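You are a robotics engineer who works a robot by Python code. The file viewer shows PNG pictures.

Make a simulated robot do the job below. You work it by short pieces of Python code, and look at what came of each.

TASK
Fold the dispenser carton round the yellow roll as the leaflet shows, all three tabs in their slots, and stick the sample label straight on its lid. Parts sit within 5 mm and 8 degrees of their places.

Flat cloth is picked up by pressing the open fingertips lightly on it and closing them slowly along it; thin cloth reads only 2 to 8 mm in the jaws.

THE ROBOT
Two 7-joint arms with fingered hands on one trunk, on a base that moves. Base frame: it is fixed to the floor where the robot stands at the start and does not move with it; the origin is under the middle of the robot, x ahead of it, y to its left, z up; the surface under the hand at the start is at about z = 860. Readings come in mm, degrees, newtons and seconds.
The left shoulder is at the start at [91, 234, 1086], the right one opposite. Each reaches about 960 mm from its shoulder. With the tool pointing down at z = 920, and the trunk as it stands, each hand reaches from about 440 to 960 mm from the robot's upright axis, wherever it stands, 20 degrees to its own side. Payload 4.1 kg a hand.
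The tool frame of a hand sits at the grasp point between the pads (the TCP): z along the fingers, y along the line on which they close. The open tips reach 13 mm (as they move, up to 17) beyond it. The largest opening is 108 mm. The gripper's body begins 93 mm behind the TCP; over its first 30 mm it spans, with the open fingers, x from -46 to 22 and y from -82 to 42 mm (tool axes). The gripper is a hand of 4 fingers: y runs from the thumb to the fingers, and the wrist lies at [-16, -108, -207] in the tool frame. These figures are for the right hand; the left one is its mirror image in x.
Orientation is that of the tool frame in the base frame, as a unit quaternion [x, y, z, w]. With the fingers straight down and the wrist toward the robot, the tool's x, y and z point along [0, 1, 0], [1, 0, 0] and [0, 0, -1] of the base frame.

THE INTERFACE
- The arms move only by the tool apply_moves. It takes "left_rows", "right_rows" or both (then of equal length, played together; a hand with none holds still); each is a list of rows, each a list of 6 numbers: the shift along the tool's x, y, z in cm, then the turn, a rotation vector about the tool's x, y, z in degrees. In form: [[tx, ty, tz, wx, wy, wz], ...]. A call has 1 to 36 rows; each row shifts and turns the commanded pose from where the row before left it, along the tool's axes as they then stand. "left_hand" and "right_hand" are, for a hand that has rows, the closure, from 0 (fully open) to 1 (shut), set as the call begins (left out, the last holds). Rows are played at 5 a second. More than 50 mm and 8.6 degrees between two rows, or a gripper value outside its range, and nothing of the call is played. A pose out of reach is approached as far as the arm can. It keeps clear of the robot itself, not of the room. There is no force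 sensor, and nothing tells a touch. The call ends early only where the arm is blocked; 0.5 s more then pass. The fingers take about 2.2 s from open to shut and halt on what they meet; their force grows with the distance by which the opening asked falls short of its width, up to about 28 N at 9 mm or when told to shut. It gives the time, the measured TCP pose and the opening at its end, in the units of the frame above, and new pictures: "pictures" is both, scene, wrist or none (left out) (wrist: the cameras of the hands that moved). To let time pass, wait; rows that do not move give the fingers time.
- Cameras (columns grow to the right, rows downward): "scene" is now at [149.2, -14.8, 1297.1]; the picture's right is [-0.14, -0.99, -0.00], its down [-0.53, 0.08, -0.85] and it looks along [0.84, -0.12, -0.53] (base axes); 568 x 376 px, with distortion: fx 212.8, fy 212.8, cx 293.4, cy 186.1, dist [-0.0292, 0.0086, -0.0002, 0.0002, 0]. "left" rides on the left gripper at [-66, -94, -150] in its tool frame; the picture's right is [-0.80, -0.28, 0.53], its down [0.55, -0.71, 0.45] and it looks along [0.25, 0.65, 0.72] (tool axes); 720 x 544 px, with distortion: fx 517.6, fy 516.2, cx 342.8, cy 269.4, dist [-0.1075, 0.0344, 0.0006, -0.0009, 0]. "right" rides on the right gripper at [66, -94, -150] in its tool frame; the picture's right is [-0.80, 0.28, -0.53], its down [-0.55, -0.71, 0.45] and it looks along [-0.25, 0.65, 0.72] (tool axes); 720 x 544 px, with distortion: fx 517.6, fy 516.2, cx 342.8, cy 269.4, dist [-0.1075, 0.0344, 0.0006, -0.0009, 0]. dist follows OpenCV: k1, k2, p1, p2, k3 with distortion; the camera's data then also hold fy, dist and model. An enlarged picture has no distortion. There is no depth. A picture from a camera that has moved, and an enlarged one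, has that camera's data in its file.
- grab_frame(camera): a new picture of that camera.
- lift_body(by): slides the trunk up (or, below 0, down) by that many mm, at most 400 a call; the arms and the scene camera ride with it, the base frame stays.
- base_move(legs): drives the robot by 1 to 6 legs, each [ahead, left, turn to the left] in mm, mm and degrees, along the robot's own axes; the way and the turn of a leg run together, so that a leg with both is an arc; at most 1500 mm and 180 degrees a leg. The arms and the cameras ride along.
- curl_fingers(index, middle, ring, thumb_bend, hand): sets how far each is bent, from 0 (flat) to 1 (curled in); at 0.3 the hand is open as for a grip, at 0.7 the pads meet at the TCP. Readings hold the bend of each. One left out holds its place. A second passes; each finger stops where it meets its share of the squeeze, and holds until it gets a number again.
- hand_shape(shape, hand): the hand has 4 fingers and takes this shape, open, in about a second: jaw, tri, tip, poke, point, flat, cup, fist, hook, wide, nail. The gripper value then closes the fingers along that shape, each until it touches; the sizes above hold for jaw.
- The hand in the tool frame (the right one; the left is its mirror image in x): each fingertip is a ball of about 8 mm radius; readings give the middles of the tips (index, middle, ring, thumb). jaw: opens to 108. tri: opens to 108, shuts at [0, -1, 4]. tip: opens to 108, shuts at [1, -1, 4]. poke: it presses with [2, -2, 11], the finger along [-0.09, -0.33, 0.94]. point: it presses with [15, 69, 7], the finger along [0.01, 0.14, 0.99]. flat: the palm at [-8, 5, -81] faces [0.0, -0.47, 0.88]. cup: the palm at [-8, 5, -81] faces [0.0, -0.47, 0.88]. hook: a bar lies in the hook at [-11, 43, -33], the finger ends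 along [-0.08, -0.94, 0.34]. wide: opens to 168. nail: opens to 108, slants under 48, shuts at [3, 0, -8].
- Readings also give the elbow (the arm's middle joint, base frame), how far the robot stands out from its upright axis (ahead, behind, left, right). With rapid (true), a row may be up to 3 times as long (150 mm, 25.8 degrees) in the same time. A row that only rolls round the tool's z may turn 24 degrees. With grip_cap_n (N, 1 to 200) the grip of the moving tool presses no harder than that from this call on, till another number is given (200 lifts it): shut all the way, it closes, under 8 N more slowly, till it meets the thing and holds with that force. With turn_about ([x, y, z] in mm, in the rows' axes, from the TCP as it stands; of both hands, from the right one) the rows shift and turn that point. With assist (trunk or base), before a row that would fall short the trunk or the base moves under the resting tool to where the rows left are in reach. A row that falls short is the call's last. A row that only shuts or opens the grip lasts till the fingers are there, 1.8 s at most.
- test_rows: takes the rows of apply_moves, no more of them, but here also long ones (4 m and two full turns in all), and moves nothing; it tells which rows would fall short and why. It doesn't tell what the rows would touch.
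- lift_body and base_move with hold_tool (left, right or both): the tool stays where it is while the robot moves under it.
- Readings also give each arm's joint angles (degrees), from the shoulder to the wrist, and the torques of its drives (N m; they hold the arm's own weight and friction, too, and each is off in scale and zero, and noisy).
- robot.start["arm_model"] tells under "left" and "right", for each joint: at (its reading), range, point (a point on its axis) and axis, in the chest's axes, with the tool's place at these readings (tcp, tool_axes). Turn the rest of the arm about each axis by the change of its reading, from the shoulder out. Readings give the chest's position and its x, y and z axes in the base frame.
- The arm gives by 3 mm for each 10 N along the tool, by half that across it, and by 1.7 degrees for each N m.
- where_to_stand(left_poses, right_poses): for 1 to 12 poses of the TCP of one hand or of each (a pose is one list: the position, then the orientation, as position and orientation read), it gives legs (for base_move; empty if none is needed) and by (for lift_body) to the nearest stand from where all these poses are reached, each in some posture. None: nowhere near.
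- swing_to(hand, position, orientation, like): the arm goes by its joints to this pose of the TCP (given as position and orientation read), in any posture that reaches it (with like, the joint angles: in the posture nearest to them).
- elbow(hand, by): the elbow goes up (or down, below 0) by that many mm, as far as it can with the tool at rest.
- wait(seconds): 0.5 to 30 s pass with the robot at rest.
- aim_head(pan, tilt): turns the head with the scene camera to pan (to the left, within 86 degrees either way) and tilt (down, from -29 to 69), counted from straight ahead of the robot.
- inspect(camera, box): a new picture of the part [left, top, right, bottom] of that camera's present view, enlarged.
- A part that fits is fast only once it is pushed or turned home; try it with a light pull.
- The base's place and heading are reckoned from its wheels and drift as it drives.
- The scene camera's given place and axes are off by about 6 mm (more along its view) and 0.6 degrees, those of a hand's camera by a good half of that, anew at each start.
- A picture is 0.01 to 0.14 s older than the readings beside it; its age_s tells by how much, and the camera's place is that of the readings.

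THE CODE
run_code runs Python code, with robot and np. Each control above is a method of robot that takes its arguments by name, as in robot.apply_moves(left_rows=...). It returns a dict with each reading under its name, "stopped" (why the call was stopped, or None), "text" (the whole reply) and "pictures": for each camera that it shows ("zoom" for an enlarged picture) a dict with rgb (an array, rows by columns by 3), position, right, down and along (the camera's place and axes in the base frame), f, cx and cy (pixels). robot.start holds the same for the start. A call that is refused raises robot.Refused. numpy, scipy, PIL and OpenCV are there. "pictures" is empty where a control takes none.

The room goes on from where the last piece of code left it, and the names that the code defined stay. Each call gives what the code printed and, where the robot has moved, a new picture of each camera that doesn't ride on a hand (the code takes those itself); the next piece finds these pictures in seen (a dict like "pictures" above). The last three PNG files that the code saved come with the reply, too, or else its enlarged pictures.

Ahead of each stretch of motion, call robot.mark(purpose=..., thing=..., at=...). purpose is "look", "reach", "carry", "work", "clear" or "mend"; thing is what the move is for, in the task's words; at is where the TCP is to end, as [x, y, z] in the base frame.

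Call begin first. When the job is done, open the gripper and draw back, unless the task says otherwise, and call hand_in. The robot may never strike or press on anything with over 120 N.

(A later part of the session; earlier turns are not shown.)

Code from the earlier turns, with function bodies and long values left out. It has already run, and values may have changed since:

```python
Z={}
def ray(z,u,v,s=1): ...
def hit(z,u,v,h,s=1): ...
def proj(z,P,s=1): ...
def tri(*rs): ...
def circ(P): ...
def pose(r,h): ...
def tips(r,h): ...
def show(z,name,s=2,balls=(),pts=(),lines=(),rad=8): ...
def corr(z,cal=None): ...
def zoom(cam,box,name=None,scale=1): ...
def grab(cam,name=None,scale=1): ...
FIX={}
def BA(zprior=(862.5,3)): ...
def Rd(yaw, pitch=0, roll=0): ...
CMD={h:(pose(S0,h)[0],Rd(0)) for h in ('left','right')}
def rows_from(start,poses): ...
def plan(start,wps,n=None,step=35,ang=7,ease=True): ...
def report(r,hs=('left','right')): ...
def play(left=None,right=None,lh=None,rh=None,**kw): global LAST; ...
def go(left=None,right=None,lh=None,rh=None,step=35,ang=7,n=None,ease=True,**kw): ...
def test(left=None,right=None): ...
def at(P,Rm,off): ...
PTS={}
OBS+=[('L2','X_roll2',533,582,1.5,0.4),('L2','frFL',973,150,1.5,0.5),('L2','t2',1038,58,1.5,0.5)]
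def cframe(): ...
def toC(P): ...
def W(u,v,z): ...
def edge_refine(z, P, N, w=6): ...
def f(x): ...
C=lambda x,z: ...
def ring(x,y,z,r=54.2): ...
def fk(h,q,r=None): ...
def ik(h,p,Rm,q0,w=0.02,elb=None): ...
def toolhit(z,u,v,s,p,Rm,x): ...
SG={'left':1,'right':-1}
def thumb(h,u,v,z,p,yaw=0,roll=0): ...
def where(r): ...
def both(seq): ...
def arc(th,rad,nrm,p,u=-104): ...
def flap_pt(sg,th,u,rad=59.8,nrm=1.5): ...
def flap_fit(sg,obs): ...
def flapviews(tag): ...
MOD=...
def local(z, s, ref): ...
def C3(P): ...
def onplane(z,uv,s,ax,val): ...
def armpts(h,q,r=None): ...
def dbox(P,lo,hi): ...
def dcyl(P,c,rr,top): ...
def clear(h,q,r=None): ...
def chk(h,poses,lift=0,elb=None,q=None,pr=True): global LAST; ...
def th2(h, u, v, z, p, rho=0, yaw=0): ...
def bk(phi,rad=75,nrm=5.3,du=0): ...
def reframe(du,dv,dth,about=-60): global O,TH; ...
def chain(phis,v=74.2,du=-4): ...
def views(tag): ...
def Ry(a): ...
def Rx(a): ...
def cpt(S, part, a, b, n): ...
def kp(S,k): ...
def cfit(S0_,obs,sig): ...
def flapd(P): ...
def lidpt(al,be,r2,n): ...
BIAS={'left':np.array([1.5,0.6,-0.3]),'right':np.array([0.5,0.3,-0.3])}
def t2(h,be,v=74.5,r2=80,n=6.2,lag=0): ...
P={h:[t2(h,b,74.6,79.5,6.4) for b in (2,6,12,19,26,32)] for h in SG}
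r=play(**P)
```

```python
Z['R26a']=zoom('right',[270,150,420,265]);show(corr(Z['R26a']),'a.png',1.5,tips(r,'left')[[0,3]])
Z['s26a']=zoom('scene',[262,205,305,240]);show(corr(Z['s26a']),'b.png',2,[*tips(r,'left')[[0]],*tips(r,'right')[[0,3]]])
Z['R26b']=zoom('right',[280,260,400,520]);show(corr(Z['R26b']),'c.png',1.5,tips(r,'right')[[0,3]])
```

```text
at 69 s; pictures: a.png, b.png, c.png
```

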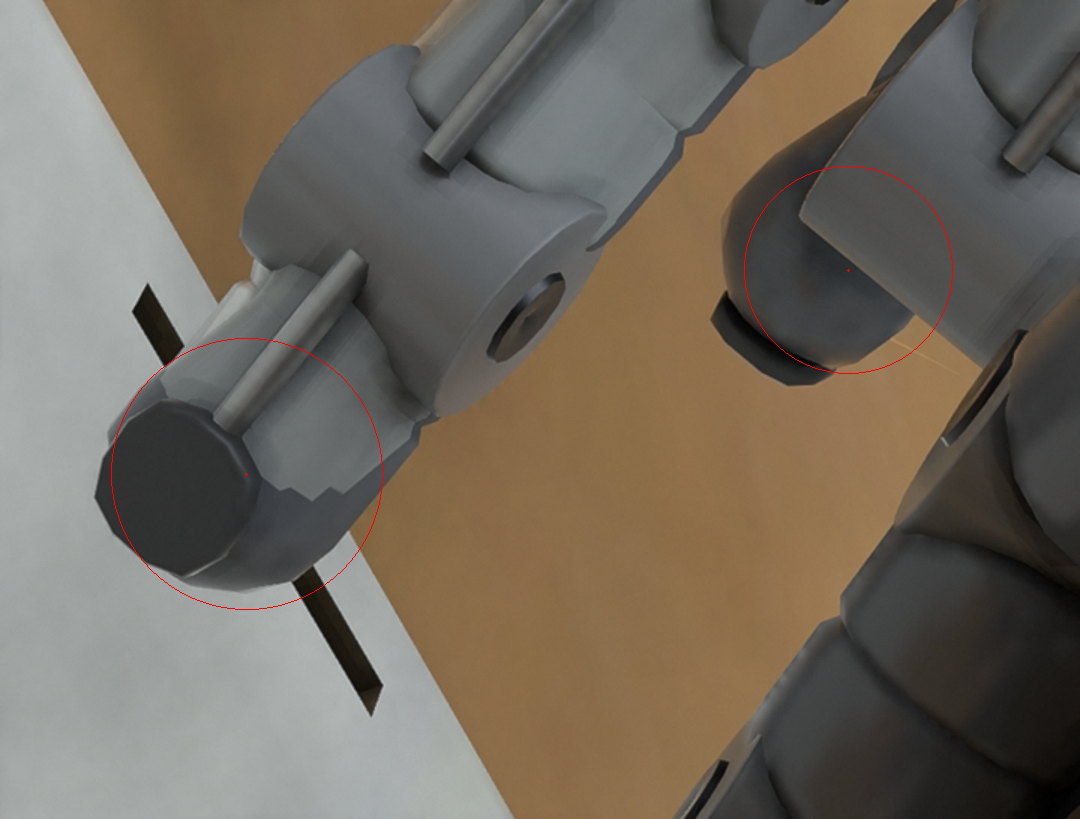

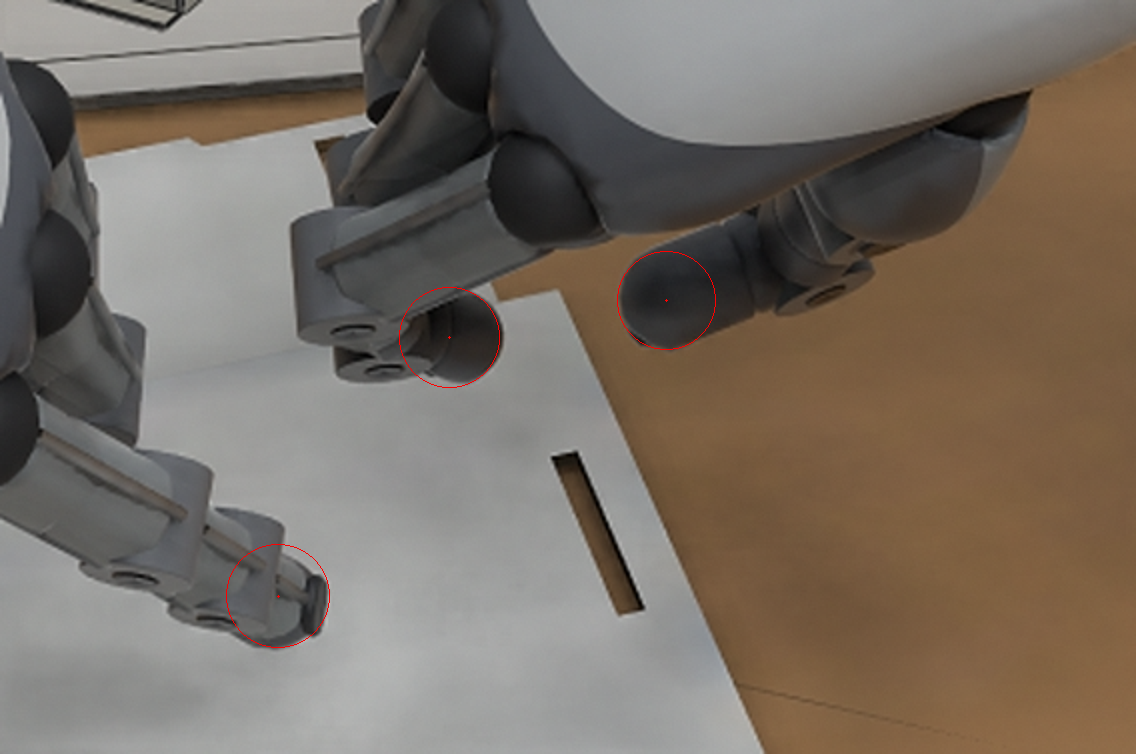

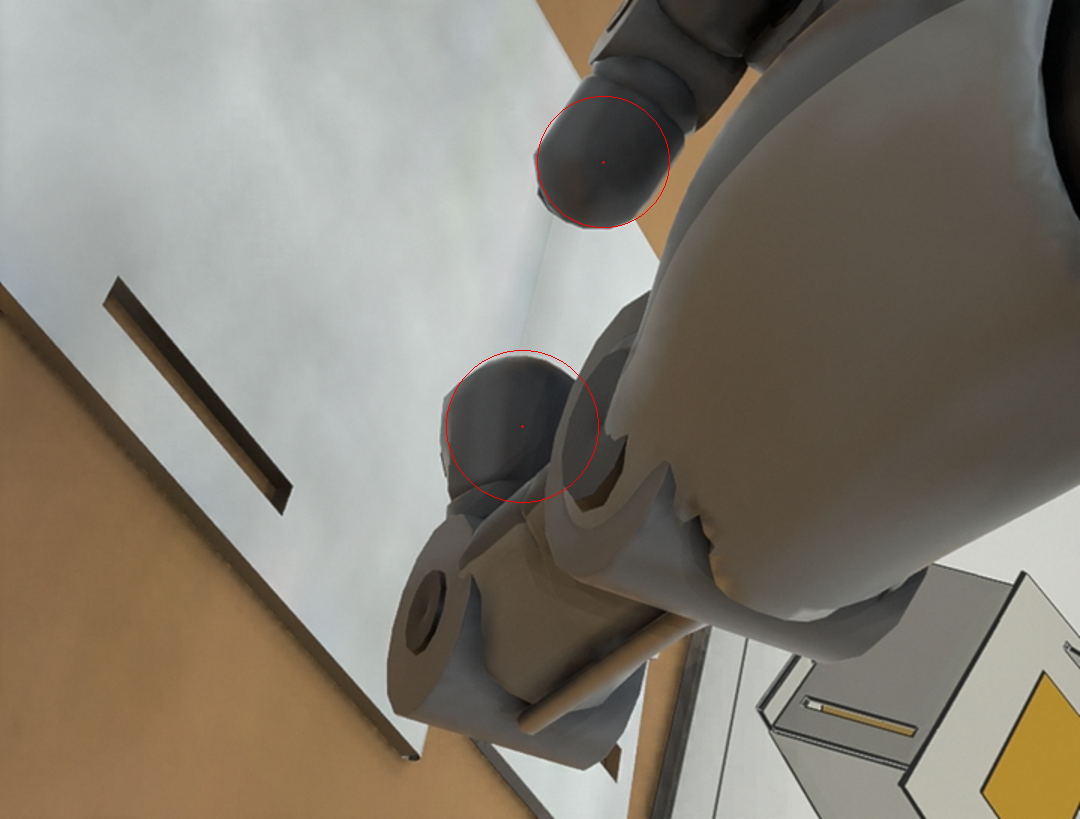

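```python
def add(nm,s,pp,pre,sg=0.4):
    for k,p in pp.items(): OBS.append((nm,pre+k,*p,s,sg))
add('s23',2,{'baseFL':(503,740),'baseFR':(743,662),'lidNL':(413,434),'lidNR':(637,378),'frFL':(388,244)},'N',0.7)
add('L23',1.3,{'lidNL':(521,478),'lidNR':(434,233),'lidFL':(367,702)},'N',0.5)
add('R23',1.3,{'lidNR':(361,482),'lidNL':(451,231),'lidFR':(518,700)},'N',0.5)
add('L24',1.3,{'lidNL':(644,322),'lidNR':(439,220),'lidFL':(358,626),'sl4':(531,412),'sl3':(526,404)},'N',0.5)
add('R24',1.3,{'lidNR':(160,316),'lidNL':(340,124),'sr3':(303,398),'sr4':(308,389),'sr2':(405,483),'sr1':(409,474),'sl3':(403,208),'sl2':(466,273)},'N',0.5)
add('L26',1.3,{'lidNL':(667,313),'lidNR':(436,203),'lidFL':(519,671),'sl4':(591,435),'sl3':(583,431),'sl1':(546,549),'sl2':(539,543)},'M',0.5)
add('R26',1.3,{'lidNR':(140,372),'lidNL':(331,151),'lidFR':(391,651),'sr3':(259,463),'sr4':(264,454),'sr2':(334,552),'sr1':(338,543)},'M',0.5)
add('R26b',1.5,{'sr3':(103,303),'sr4':(118,276),'sr2':(283,515),'sr1':(293,486),'lidFR':(417,755)},'M',0.25)
add('R26a',1.5,{'sl3':(132,312),'sl4':(148,284),'sl2':(371,717),'sl1':(383,686)},'M',0.25)
add('s26a',2,{'sr1':(551,457),'sr2':(577,451),'sr3':(645,610),'sr4':(619,616),'lidFR':(560,290)},'M',0.3)
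TL,TR=tips(r,'left'),tips(r,'right')
FIX.update({'l26i':TL[0],'l26t':TL[3],'r26i':TR[0],'r26t':TR[3]})
OBS+=[('R26a','l26i',232,470,1.5,0.8),('R26a','l26t',828,262,1.5,0.8),('s26a','l26i',278,598,2,0.8),('s26a','r26i',455,336,2,0.8),('s26a','r26t',669,301,2,0.8),('R26b','r26i',601,164,1.5,0.7),('R26b','r26t',520,431,1.5,0.7)]
ZT=BA()
print({k:toC(v).round(1).tolist() for k,v in PTS.items() if k[0]=='M'})
```

```text
z 863.81 +- 0.31 rms 0.52 {'scene': [-2.3, 0.67, 2.98, 0.33, 0.58, -0.07], 'left': [0.38, 3.61, -1.3, -0.11, 0.3, -0.06], 'right': [3.62, 2.04, 0.03, -0.23, -0.52, -0.37]}
bad []
{'MlidFL': [183.2, 71.3], 'MlidFR': [183.4, -71.4], 'MlidNL': [60.3, 71.5], 'MlidNR': [60.1, -72.3], 'Msl1': [141.9, 62.7], 'Msl2': [142.2, 58.7], 'Msl3': [102.4, 58.5], 'Msl4': [102.2, 62.5], 'Msr1': [142.5, -57.9], 'Msr2': [142.5, -62.4], 'Msr3': [102.5, -62.4], 'Msr4': [102.5, -58.0]}
at 69 s; pictures: none, as the robot has not moved
```

```python
ZH=862.6;reframe(-0.3,0,-0.05)
def t2(h,be,v=74.5,r2=80,n=6.2,p=13.5):
    u,z=lidpt(0,be,r2,n)
    return th2(h,u,v+0.4,z,p,be,20) if h=='left' else th2(h,u,v,z,p+0.5,10+be*0.55)
P={h:[t2(h,b,v,80,n) for b,v,n in ((26,80,8),(18,85,8),(10,86,8),(3,86,7),(0,85,5.5),(0,84,3.2))] for h in SG}
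robot.mark(purpose="mend",thing="carton's lid",at=P['left'][-1][0].tolist())
r=play(**P);where(r)
Z['L27']=zoom('left',[250,200,520,500],'a.png',1.2);Z['R27']=zoom('right',[230,300,430,500],'b.png',1.2);Z['s27']=zoom('scene',[235,210,310,255],'c.png',2)
```

```text
t 70.4 stopped None
left [707.   52.4 863.8] err [ 0.8 -0.1  2. ] rot [-0.1 -0.2  0. ] open 66.3 q [64, 32, -49, 65, 111, -73, -67] elbow [437.0, 347.0, 1069.0]
right [736.1 -72.6 864.5] err [-0.3 -0.3  2.5] rot [-0.1 -0.1 -0.2] open 22.0 q [64, 33, -63, 43, -51, 68, 79] elbow [438.0, -353.0, 1065.0]
left thumb [138.7  84.1] 869.3 idx [104.   11.2] 875.0 [-1.0, -18.6, -10.2] [-8.6, 60.8, 3.2] [21.77, 6.61, 9.2, 3.09, 0.1, -0.02, 0.24]
right thumb [138.7 -83.8] 868.5 idx [137.  -46.7] 875.1 [0.9, -18.5, -9.0] [1.3, 19.1, -6.6] [27.15, 7.29, 4.43, 1.68, 0.84, 0.41, 0.51]
at 70 s; pictures: scene, a.png, b.png, c.png
```

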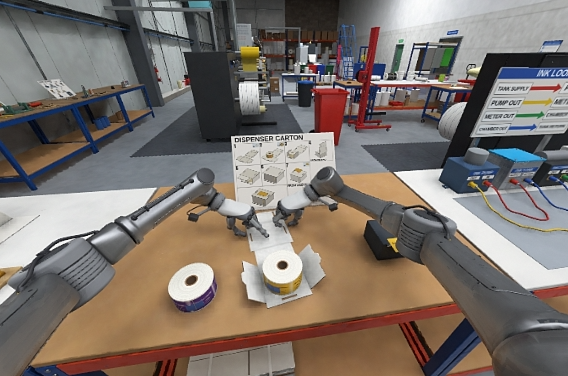

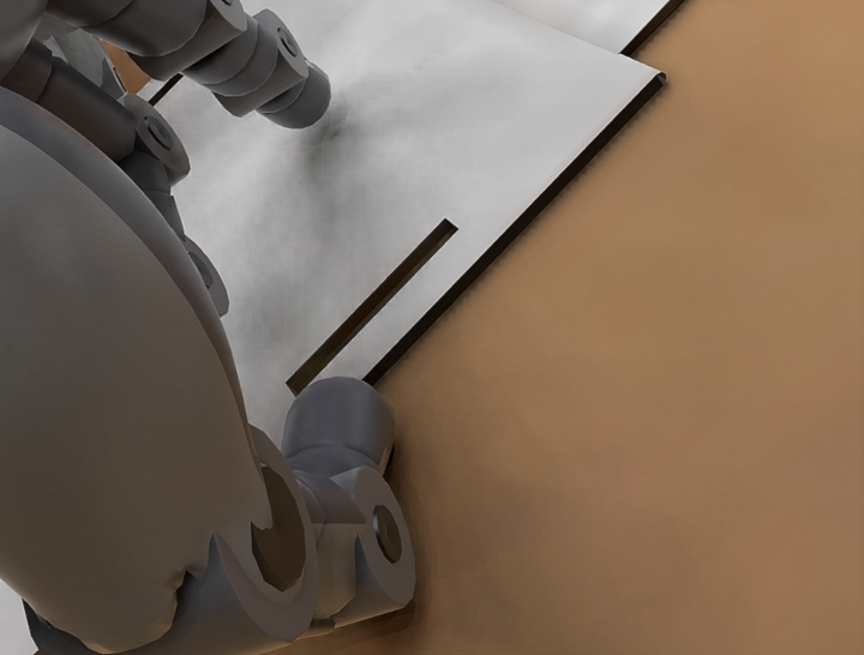

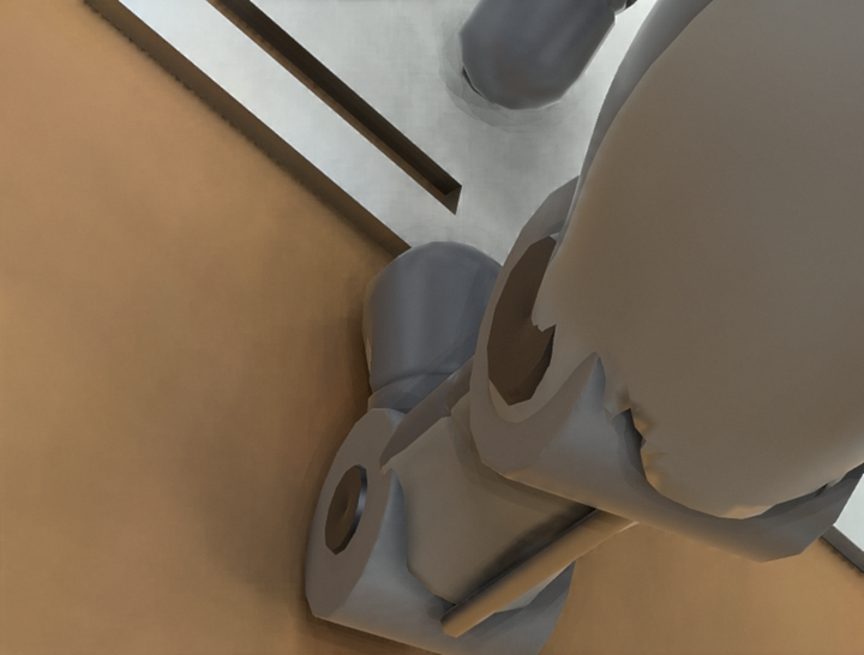

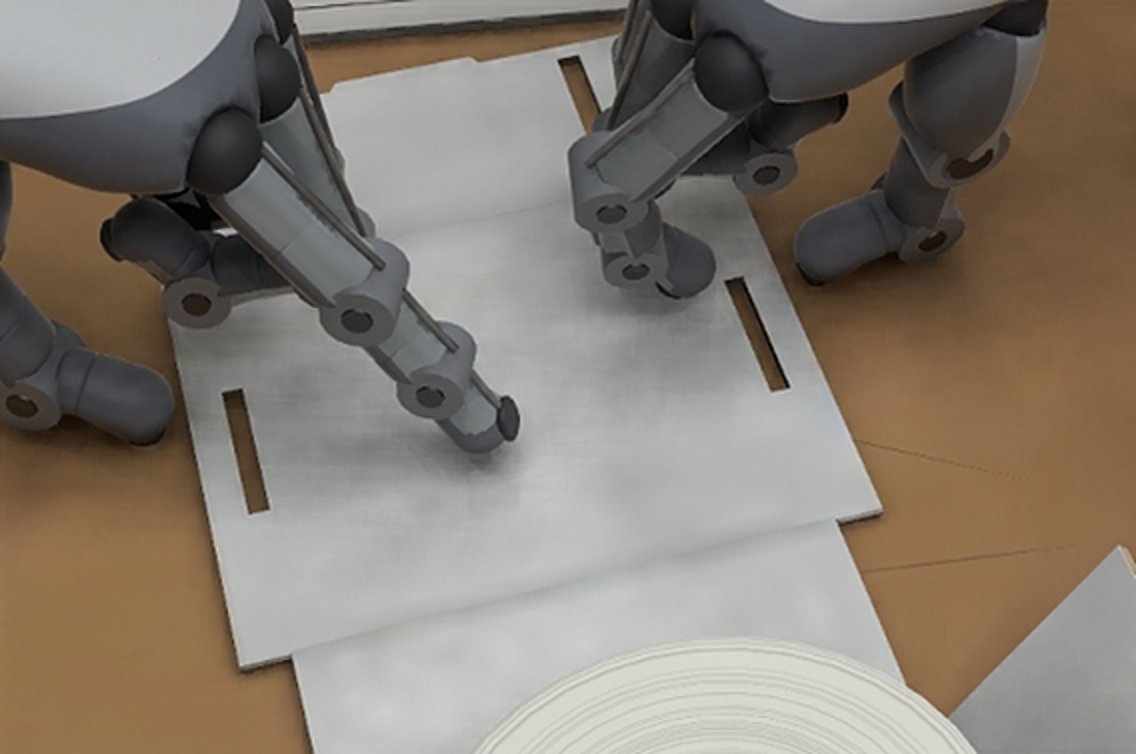

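```python
P={h:[t2(h,0,v,80,3.2) for v in (81.5,79,76.5,74.3)] for h in SG}
robot.mark(purpose="reach",thing="carton's lid",at=P['left'][-1][0].tolist())
r=play(**P);where(r)
Z['L28']=zoom('left',[300,360,440,480],'a.png',1.2);Z['R28']=zoom('right',[260,360,400,480],'b.png',1.2);Z['s28']=zoom('scene',[235,210,310,255],'c.png',2)
```

```text
t 71.7 stopped None
left [707.6  44.7 864.3] err [-0.3  1.8  2.5] rot [ 0.3 -0.4 -0.2] open 68.6 q [64, 31, -49, 64, 111, -73, -67] elbow [439.0, 342.0, 1072.0]
right [734.4 -66.  867. ] err [-0.4 -3.2  5. ] rot [ 0.2 -0.3 -0.2] open 22.0 q [65, 32, -63, 44, -52, 67, 80] elbow [439.0, -352.0, 1065.0]
left thumb [139.8  77.6] 869.4 idx [103.5   3.3] 875.1 [0.3, -20.5, -10.0] [-8.6, 60.8, 3.2] [22.05, 4.25, 8.86, 3.97, 0.28, 2.06, 0.0]
right thumb [139.9 -79.8] 868.4 idx [136.5 -39.9] 877.6 [-0.4, -22.0, -6.8] [1.3, 19.1, -6.6] [25.99, 3.93, 4.09, 3.56, 1.03, 0.01, 0.43]
at 72 s; pictures: scene, a.png, b.png, c.png
```

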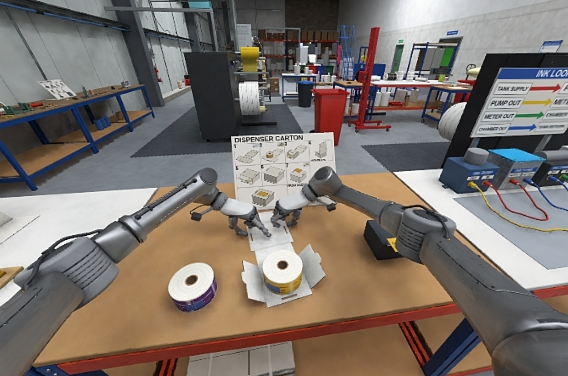

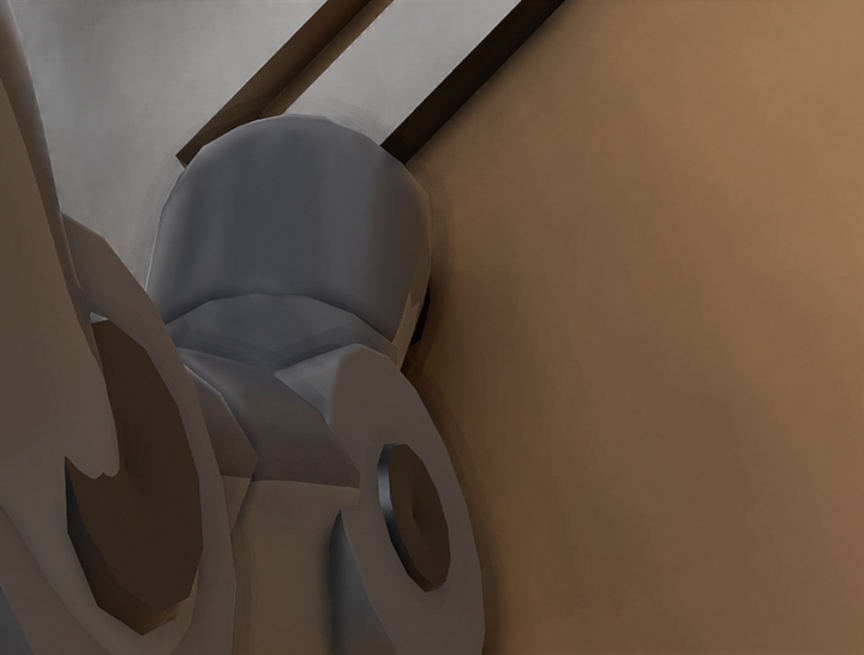

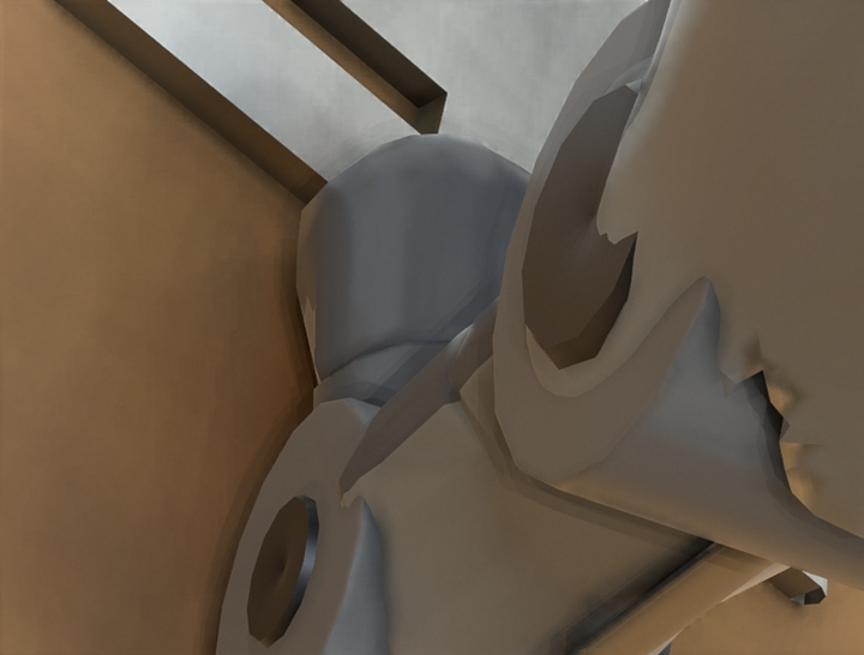

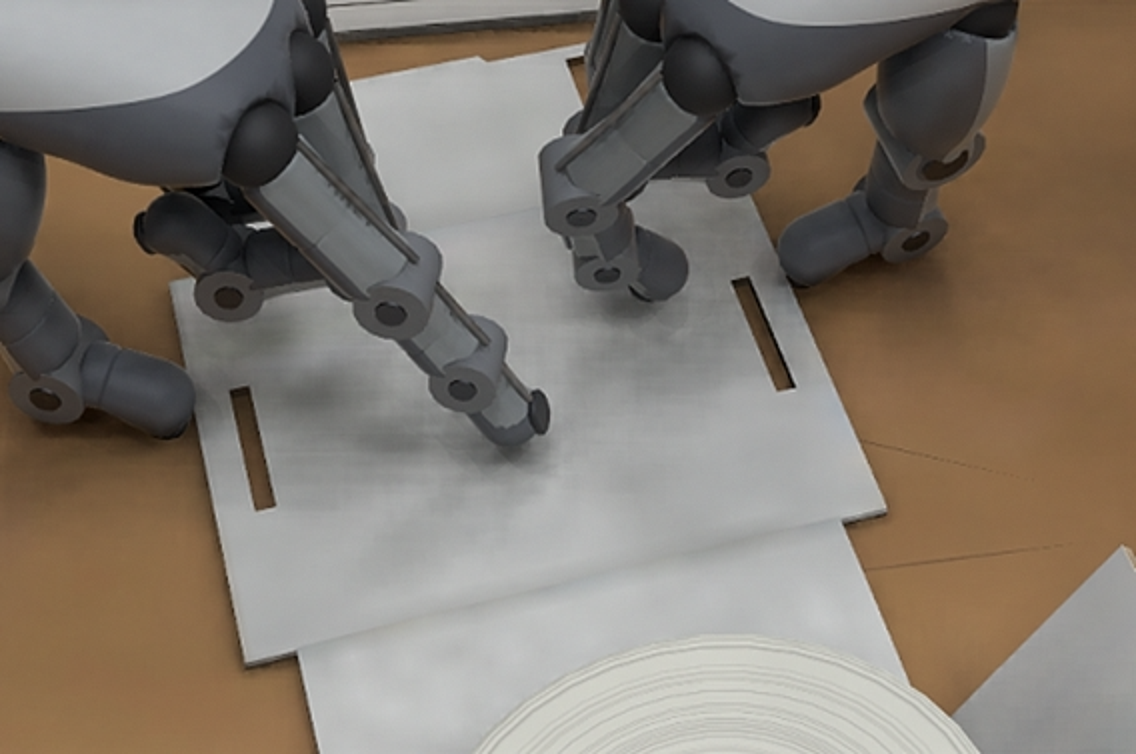

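```python
reframe(0,-0.3,-0.25)
NN={'left':6.2,'right':7.0}
def t3(h,b,v=74.2): return t2(h,b,v,80,NN[h],13.5+(min(b,16)*0.5 if h=='right' else 0))
P={h:[t3(h,b) for b in (0.3,2,5,9,14)] for h in SG}
robot.mark(purpose="work",thing="carton's lid",at=P['left'][-1][0].tolist())
r=play(**P);where(r);views('29')
```

```text
t 73.3 stopped None
left [706.7  41.4 881.2] err [ 1.   0.1 -1.1] rot [ 0.1 -0.  -0.1] open 67.1 q [63, 38, -53, 83, 102, -61, -62] elbow [425.0, 385.0, 1074.0]
right [731.2 -63.4 887. ] err [ 0.8  0.8 -0.4] rot [-0.1 -0.   0.1] open 21.0 q [60, 36, -57, 51, -49, 64, 74] elbow [421.0, -374.0, 1053.0]
left thumb [135.8  74. ] 886.6 idx [99.9  1.5] 885.0 [-0.2, -18.9, -8.5] [-8.6, 60.8, 3.2] [21.58, 7.28, 14.29, 2.68, -0.12, 0.37, 0.22]
right thumb [136.9 -73. ] 887.7 idx [132.1 -37.1] 899.0 [0.1, -18.8, -8.1] [1.3, 19.1, -6.6] [28.06, 10.45, 6.72, 3.18, 1.59, 0.26, 0.39]
at 73 s; pictures: scene, a.png, b.png, c.png
```

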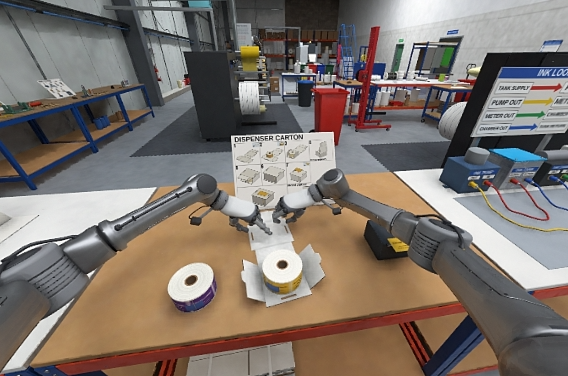

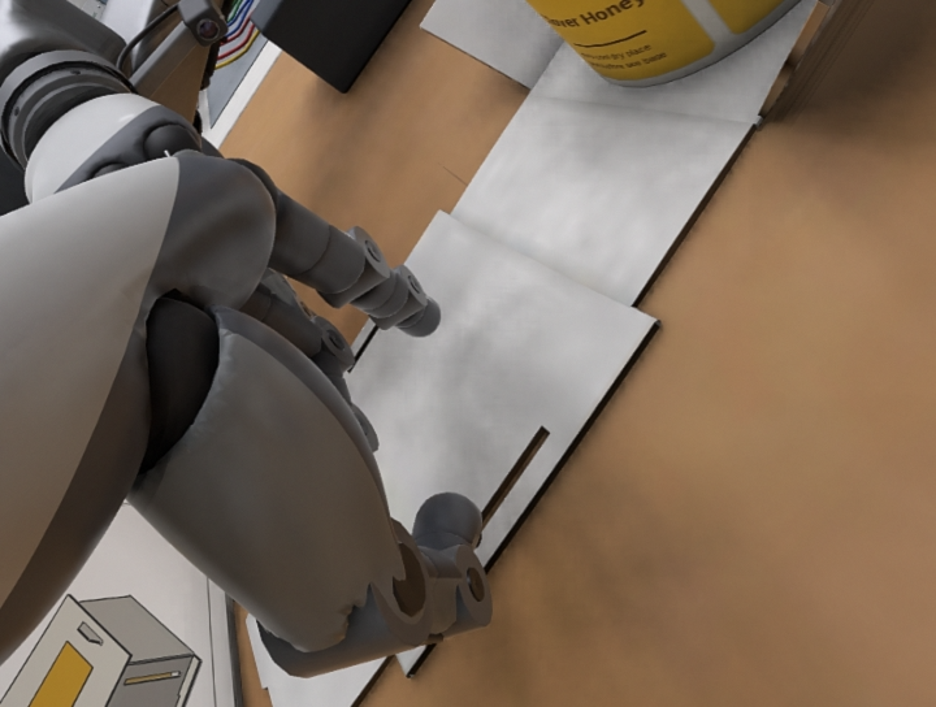

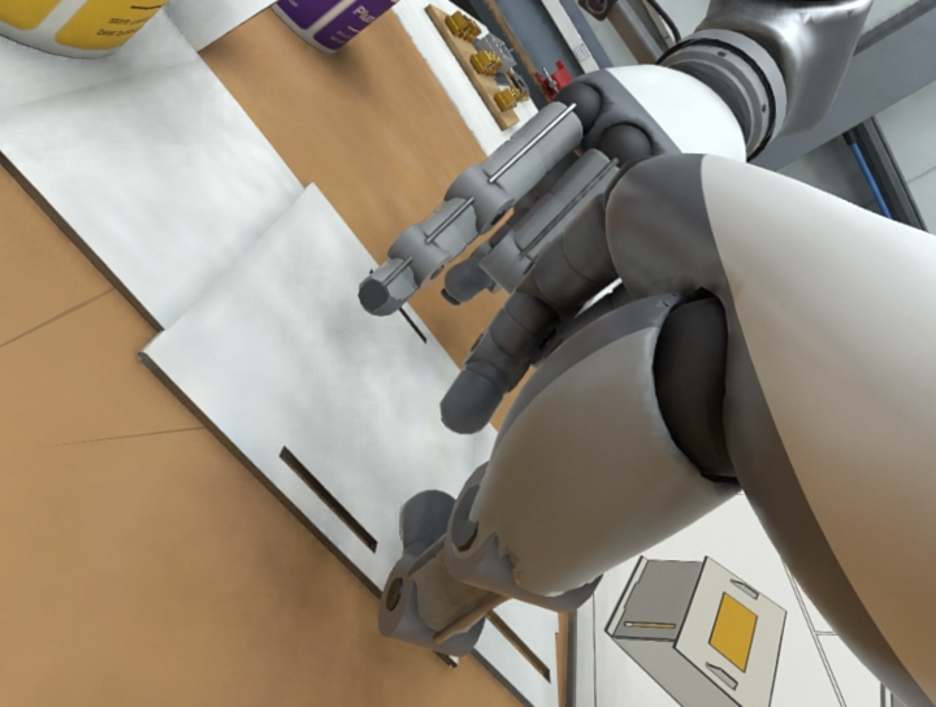

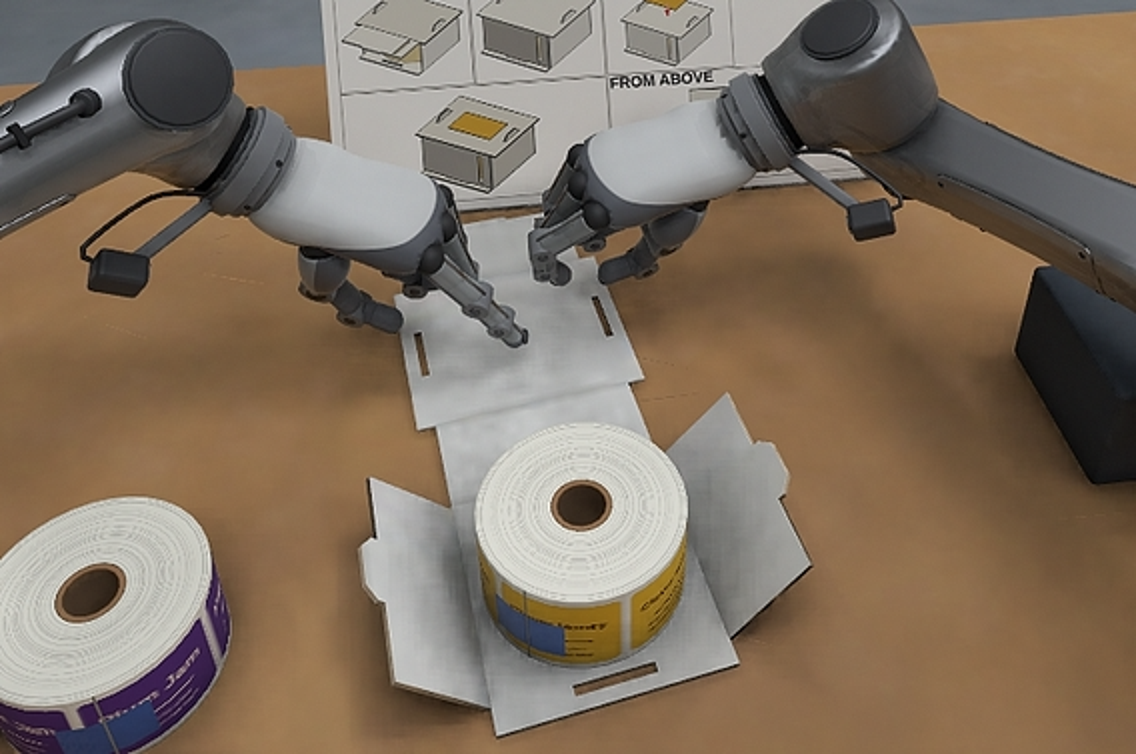

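```python
S=cfit([588,-33,862.6,8.5,0,0,46,46,0,0,0],[(Z['s29'],2,{'baseFL':(497,736),'baseFR':(739,663),'s1':(573,686),'s2':(654,662),'s3':(657,672),'s4':(576,696),'core':(581,505),'lidNL':(417,428),'lidNR':(644,377)}),
 (Z['L29'],1.3,{'lidNL':(657,320),'lidNR':(440,210),'lidFL':(410,675),'sl4':(549,432),'sl3':(543,426)}),(Z['R29'],1.3,{'lidNR':(139,352),'lidNL':(313,183),'sr3':(279,456),'sr4':(284,446),'sr2':(374,552),'sr1':(378,543)})],[50,50,.3,10,.05,.05,1,1,.05,.05,.05])
O=S[:2].copy();TH=S[3]
def bk(phi,rad=80,nrm=6.5): t=np.radians(phi);return rad*np.cos(t)-nrm*np.sin(t),ZH+rad*np.sin(t)+nrm*np.cos(t)
def lift1(phi,p,ov=3.0,rad=80):
    psi=np.radians(42-(p-12))
    u,z=bk(phi,rad,1.2+8*np.sin(psi));return th2('left',u,71.8+1+8*np.cos(psi)-ov,z,p,max(0,phi-10)*0.68)
PL=[(0,12),(2,18),(5,25),(10,30),(30,30),(50,30),(65,30),(75,30)]
chk('left',[lift1(*x) for x in PL])
def tcp(h,u,v,z,p,rho=0,yaw=0,off=(0,0,0)):
    Rm=th2(h,0,0,0,p,rho,yaw)[1];return at(W(u,v,z)-BIAS[h],Rm,off)
chk('right',[tcp('right',-76,-36,925,10,off=(0,0,-8))])
```

```text
x 588.0±0.5, y -34.2±0.6, z 862.6±0.3, yaw 8.4±0.1, tilt 0.0±0.1, roll -0.0±0.0, L 46.0±1.0, R 46.0±1.0, back 0.0±0.0, lid -0.0±0.0, front -0.0±0.0 cams [-0.7  0.5  0.5  0.7 -1.4  0.  -0.   0.6 -0.6]
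   off scene lidNL [0.1 1.2]
   off scene lidNR [0.3 1. ]
   off right lidNL [-0.5 -0.9]
left [657.  31. 865.] [ 57.  41. -55.  95.  92. -51. -30.] 0.0 elb 1048 [(56, 'cam', 'purple'), (81, 'hand', 'roll')]
left [657.  31. 869.] [ 53.  41. -51.  95.  96. -49. -35.] 0.0 elb 1034 [(45, 'cam', 'purple'), (74, 'hand', 'purple')]
left [656.  32. 875.] [ 50.  41. -46.  95. 101. -47. -42.] 0.0 elb 1016 [(32, 'cam', 'purple'), (62, 'hand', 'purple')]
left [655.  32. 883.] [ 47.  41. -43.  95. 105. -47. -47.] 0.0 elb 1003 [(27, 'cam', 'purple'), (56, 'hand', 'purple')]
left [644.  30. 908.] [ 45.  44. -43. 106.  92. -40. -44.] 0.0 elb 1003 [(34, 'cam', 'purple'), (57, 'hand', 'purple')]
left [625.  27. 928.] [ 40.  45. -42. 117.  74. -37. -41.] 0.0 elb 984 [(33, 'cam', 'purple'), (57, 'hand', 'purple')]
left [606.  25. 938.] [ 35.  44. -41. 123.  61. -36. -41.] 0.0 elb 961 [(25, 'cam', 'purple'), (56, 'hand', 'purple')]
left [593.  23. 942.] [ 31.  43. -41. 127.  53. -36. -42.] 0.0 elb 943 [(17, 'cam', 'purple'), (54, 'hand', 'purple')]
right [517. -80. 917.] [ 60.  57. -66.  98. -61.  54. 118.] 0.0 elb 1110 [(96, 'forearm', 'disp'), (98, 'forearm', 'label')]
at 73 s; pictures: none, as the robot has not moved
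```

```python
BIAS={'left':np.array([1.2,0.2,-0.3]),'right':np.array([0.3,0.3,0])}
Lw=[th2('left',118,90,888,14,6,12),th2('left',80,87,876,13.5)]
Rw=[tcp('right',105,-62,925,16,14,off=(0,0,-8)),tcp('right',10,-45,952,10,4,off=(0,0,-8)),tcp('right',-68,-37,944,8,off=(0,0,-8)),tcp('right',-75,-35,931,8,off=(0,0,-8))]
robot.mark(purpose="reach",thing="yellow roll, to hold the carton down",at=Rw[-1][0].tolist())
r=go(left=Lw,right=Rw,rh=1.0,step=26,grip_cap_n=20);where(r);print(r['right_fingertips'])
views('30')
```

```text
t 76.2 stopped None
left [657.4  42.6 872.1] err [ 1.6 -0.1  0.1] rot [ 0.   0.1 -0.2] open 67.0 q [57, 44, -56, 97, 95, -49, -32] elbow [396.0, 434.0, 1062.0]
right [517.7 -79.3 923.6] err [-0.7 -0.4  0.5] rot [-0.2 -0.1  0.1] open 0.0 q [61, 57, -66, 100, -64, 55, 121] elbow [367.0, -492.0, 1118.0]
left thumb [79.6 86.2] 876.0 idx [71.4  6. ] 883.2 [-0.2, -18.9, -8.5] [-8.6, 60.8, 3.2] [19.54, 8.13, 15.08, 2.36, -0.42, 0.86, 0.12]
right thumb [-78.9 -42.5] 932.4 idx [-80.5 -30.9] 931.9 [2.8, -6.7, -9.9] [4.4, 4.7, -7.7] [23.57, 9.79, 8.58, 2.02, 1.58, -0.13, 0.45]
[[4.4, 4.7, -7.7], [-8.9, -1.5, -64.1], [-27.2, -4.2, -71.4], [2.8, -6.7, -9.9]]
at 76 s; pictures: scene, a.png, b.png, c.png
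```

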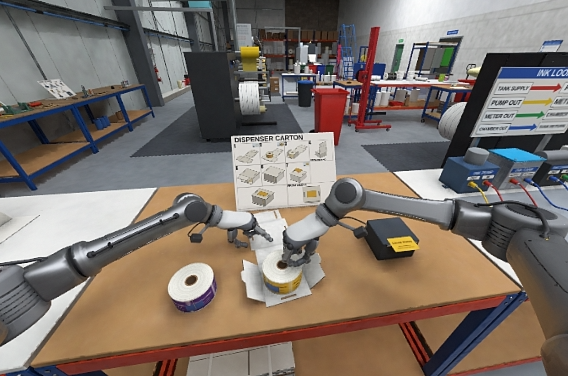

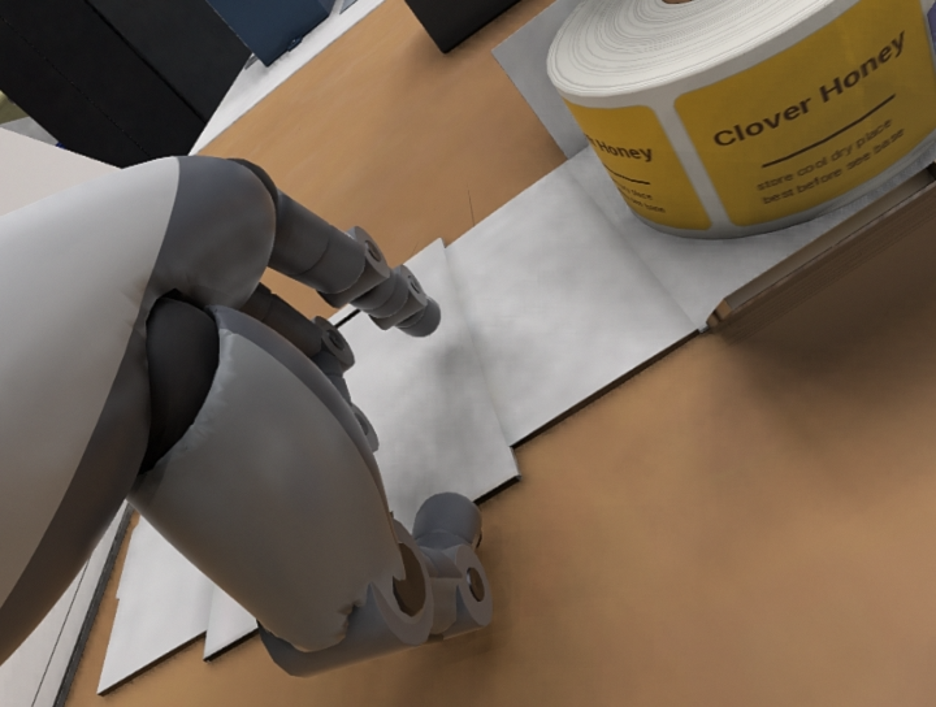

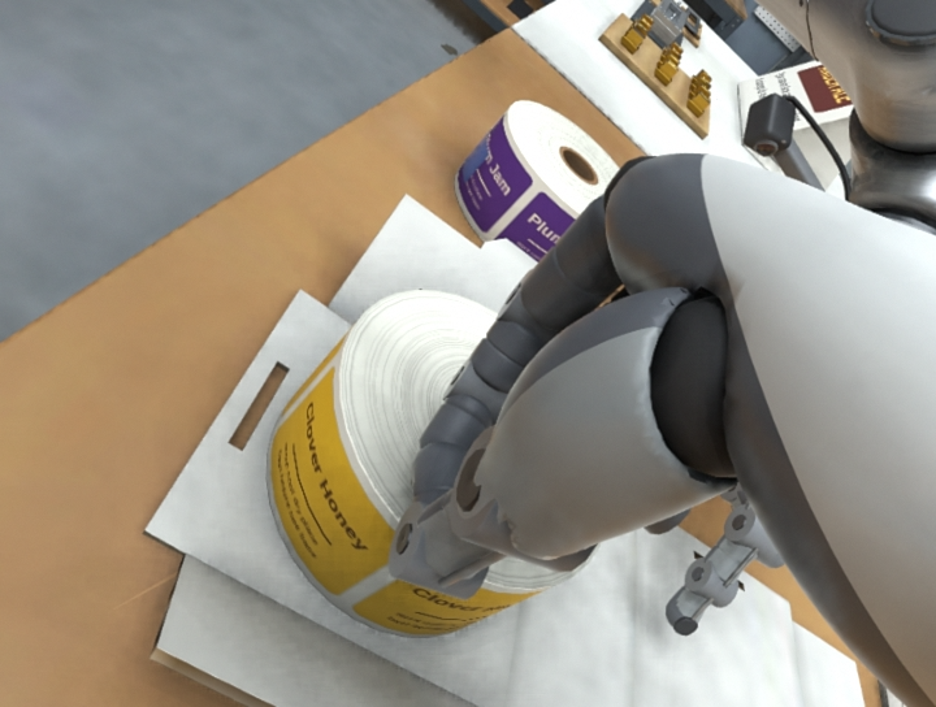

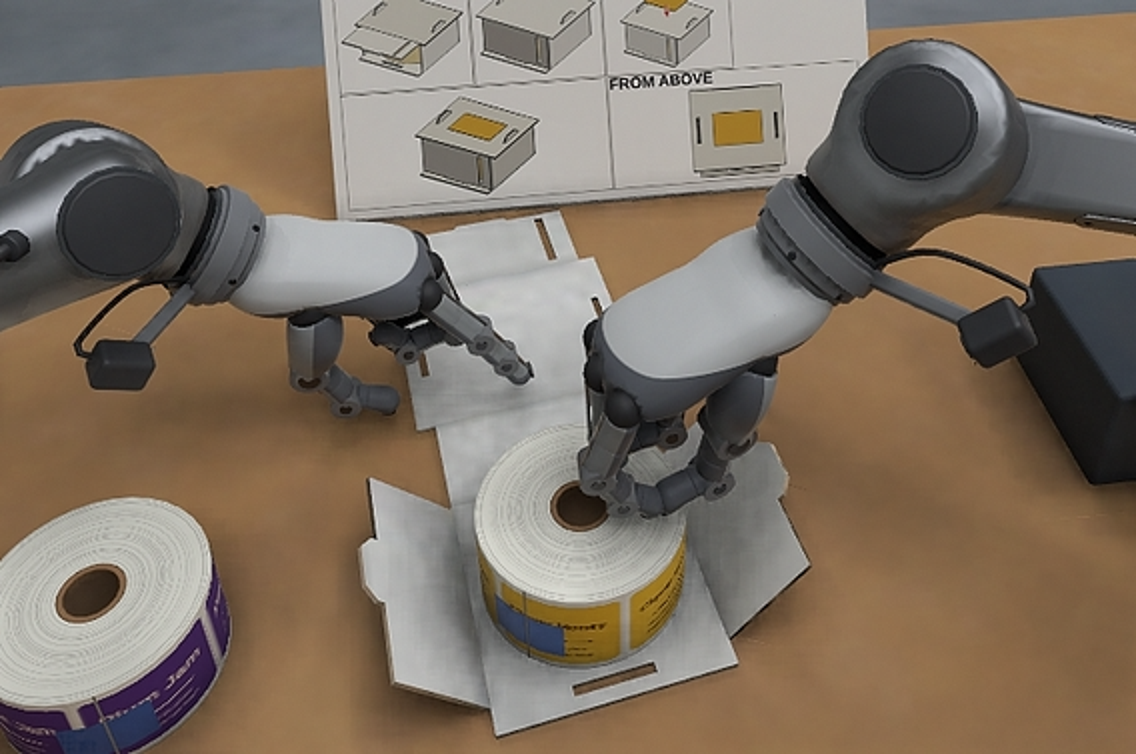

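```python
print({k:(toC(hit(corr(Z['L30']),*p,ZH+1.2,1.3))-MOD[k]).round(1).tolist() for k,p in {'lidNL':(519,475),'lidNR':(441,238),'lidFL':(204,657)}.items()})
Rw=[tcp('right',-72,-33,z,8,off=(0,0,-8)) for z in (926,922,919,917,917,917)]
Lw=[th2('left',80,v,z,12) for v,z in ((86,872),(84,868.5),(82,868),(80,868),(78,868),(75.7,868))]
robot.mark(purpose="reach",thing="carton's lid",at=Lw[-1][0].tolist())
r=play(left=Lw,right=Rw);where(r)
def views(tag):
    Z['L'+tag]=grab('left','a.png',1.3);Z['R'+tag]=grab('right','b.png',1.3)
    Z['s'+tag]=zoom('scene',[205,170,355,310],'c.png',2)
views('31')
```

```text
{'lidNL': [1.4, 0.9], 'lidNR': [1.6, 2.0], 'lidFL': [0.3, -0.2]}
t 77.9 stopped None
left [656.9  31.9 864. ] err [-0.5  0.3  0.5] rot [ 0.  -0.1 -0.2] open 68.2 q [58, 42, -57, 96, 93, -49, -30] elbow [402.0, 421.0, 1062.0]
right [521.2 -75.3 916.4] err [0.1 1.2 7.3] rot [-0.3 -0.3  0.1] open 0.0 q [60, 56, -66, 98, -64, 54, 120] elbow [373.0, -487.0, 1111.0]
left thumb [77.6 77.5] 868.9 idx [69.4 -4.8] 873.5 [-0.1, -20.7, -9.4] [-8.6, 60.8, 3.2] [19.05, 6.52, 12.62, 3.16, -0.55, 1.03, 0.22]
right thumb [-74.9 -39. ] 925.2 idx [-75.8 -27.4] 926.1 [2.8, -6.7, -9.9] [3.7, 4.9, -9.1] [16.59, 8.08, 2.41, 0.31, -0.96, 0.37, 0.17]
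at 78 s; pictures: scene, a.png, b.png, c.png
```

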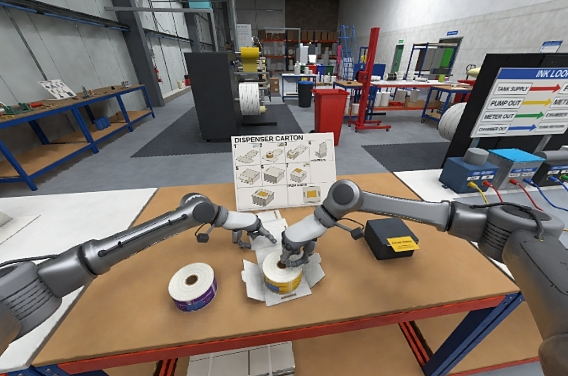

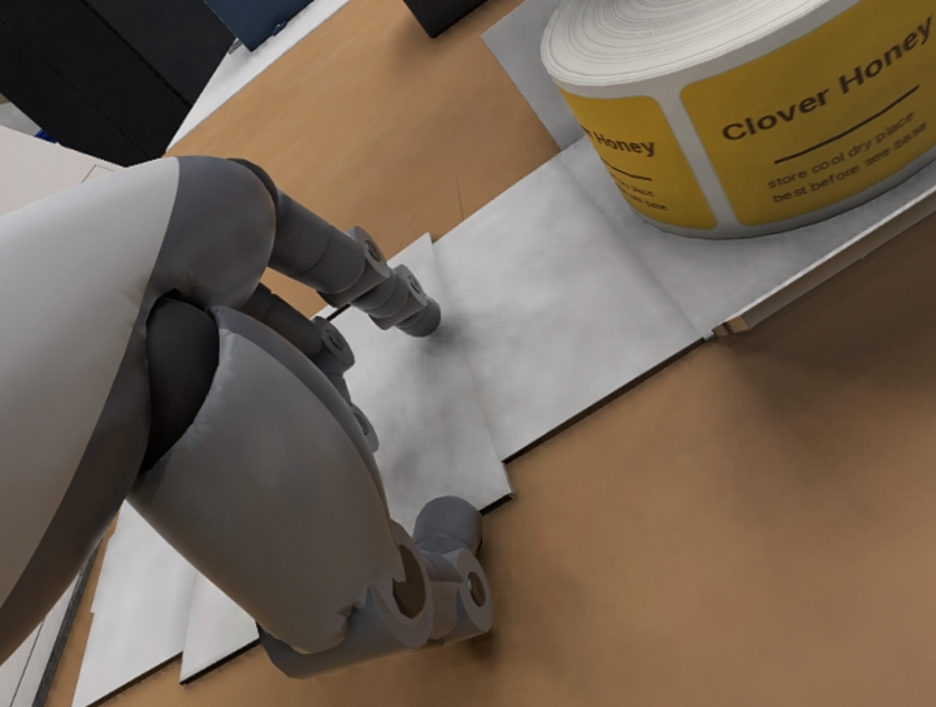

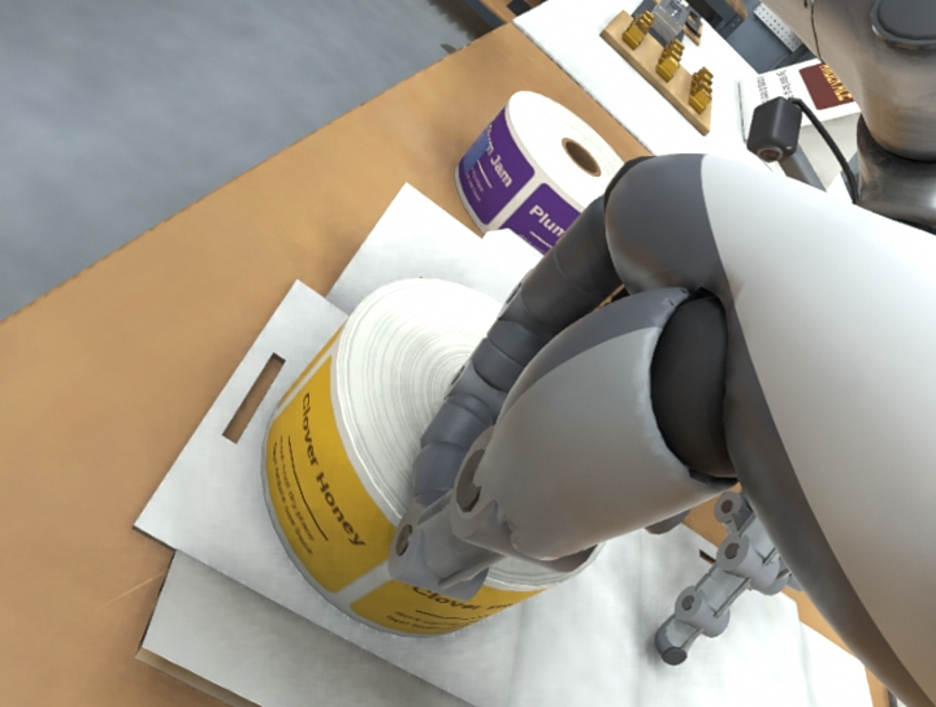

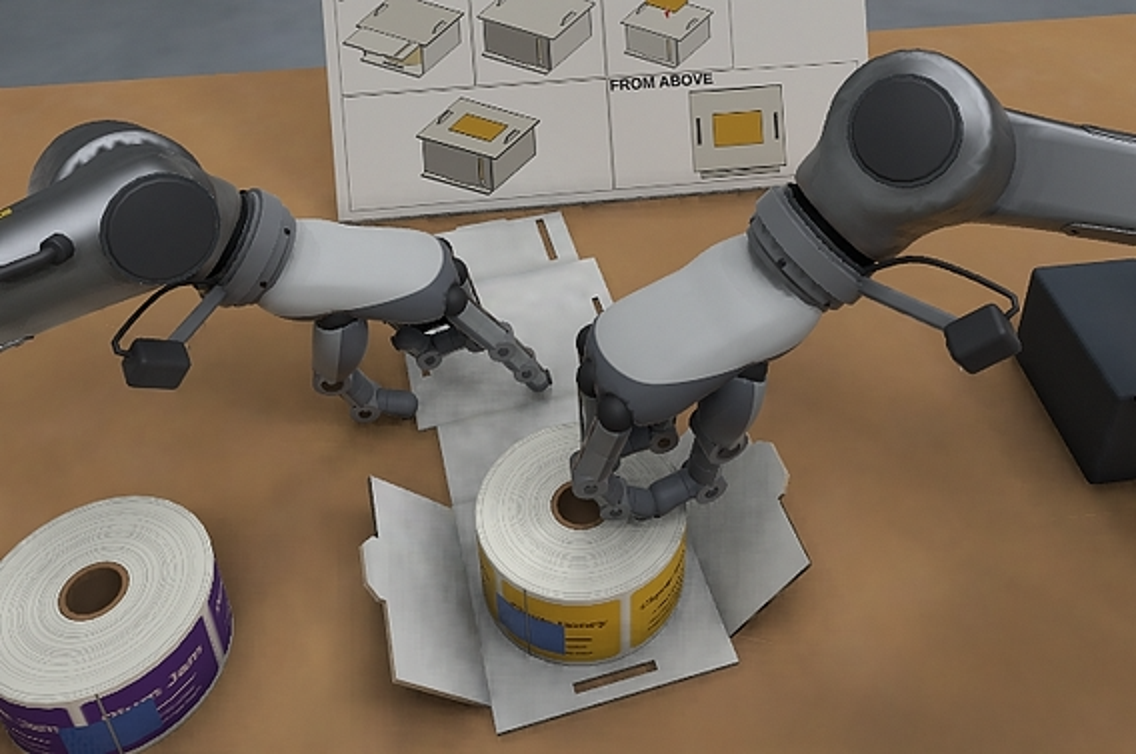

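```python
import inspect as _i
print(CMD, O, TH)
views('a')
```

```text
{'left': (array([657.4,  31.6, 863.5]), array([[ 1. ,  0.1,  0. ],
       [ 0.1, -1. , -0.2],
       [ 0. ,  0.2, -1. ]])), 'right': (array([521.1, -76.5, 909.1]), array([[-1. , -0.1, -0. ],
       [-0.1,  1. ,  0.1],
       [ 0. ,  0.1, -1. ]]))} [588.  -34.2] 8.360395291776957
at 78 s; pictures: a.png, b.png, c.png
```

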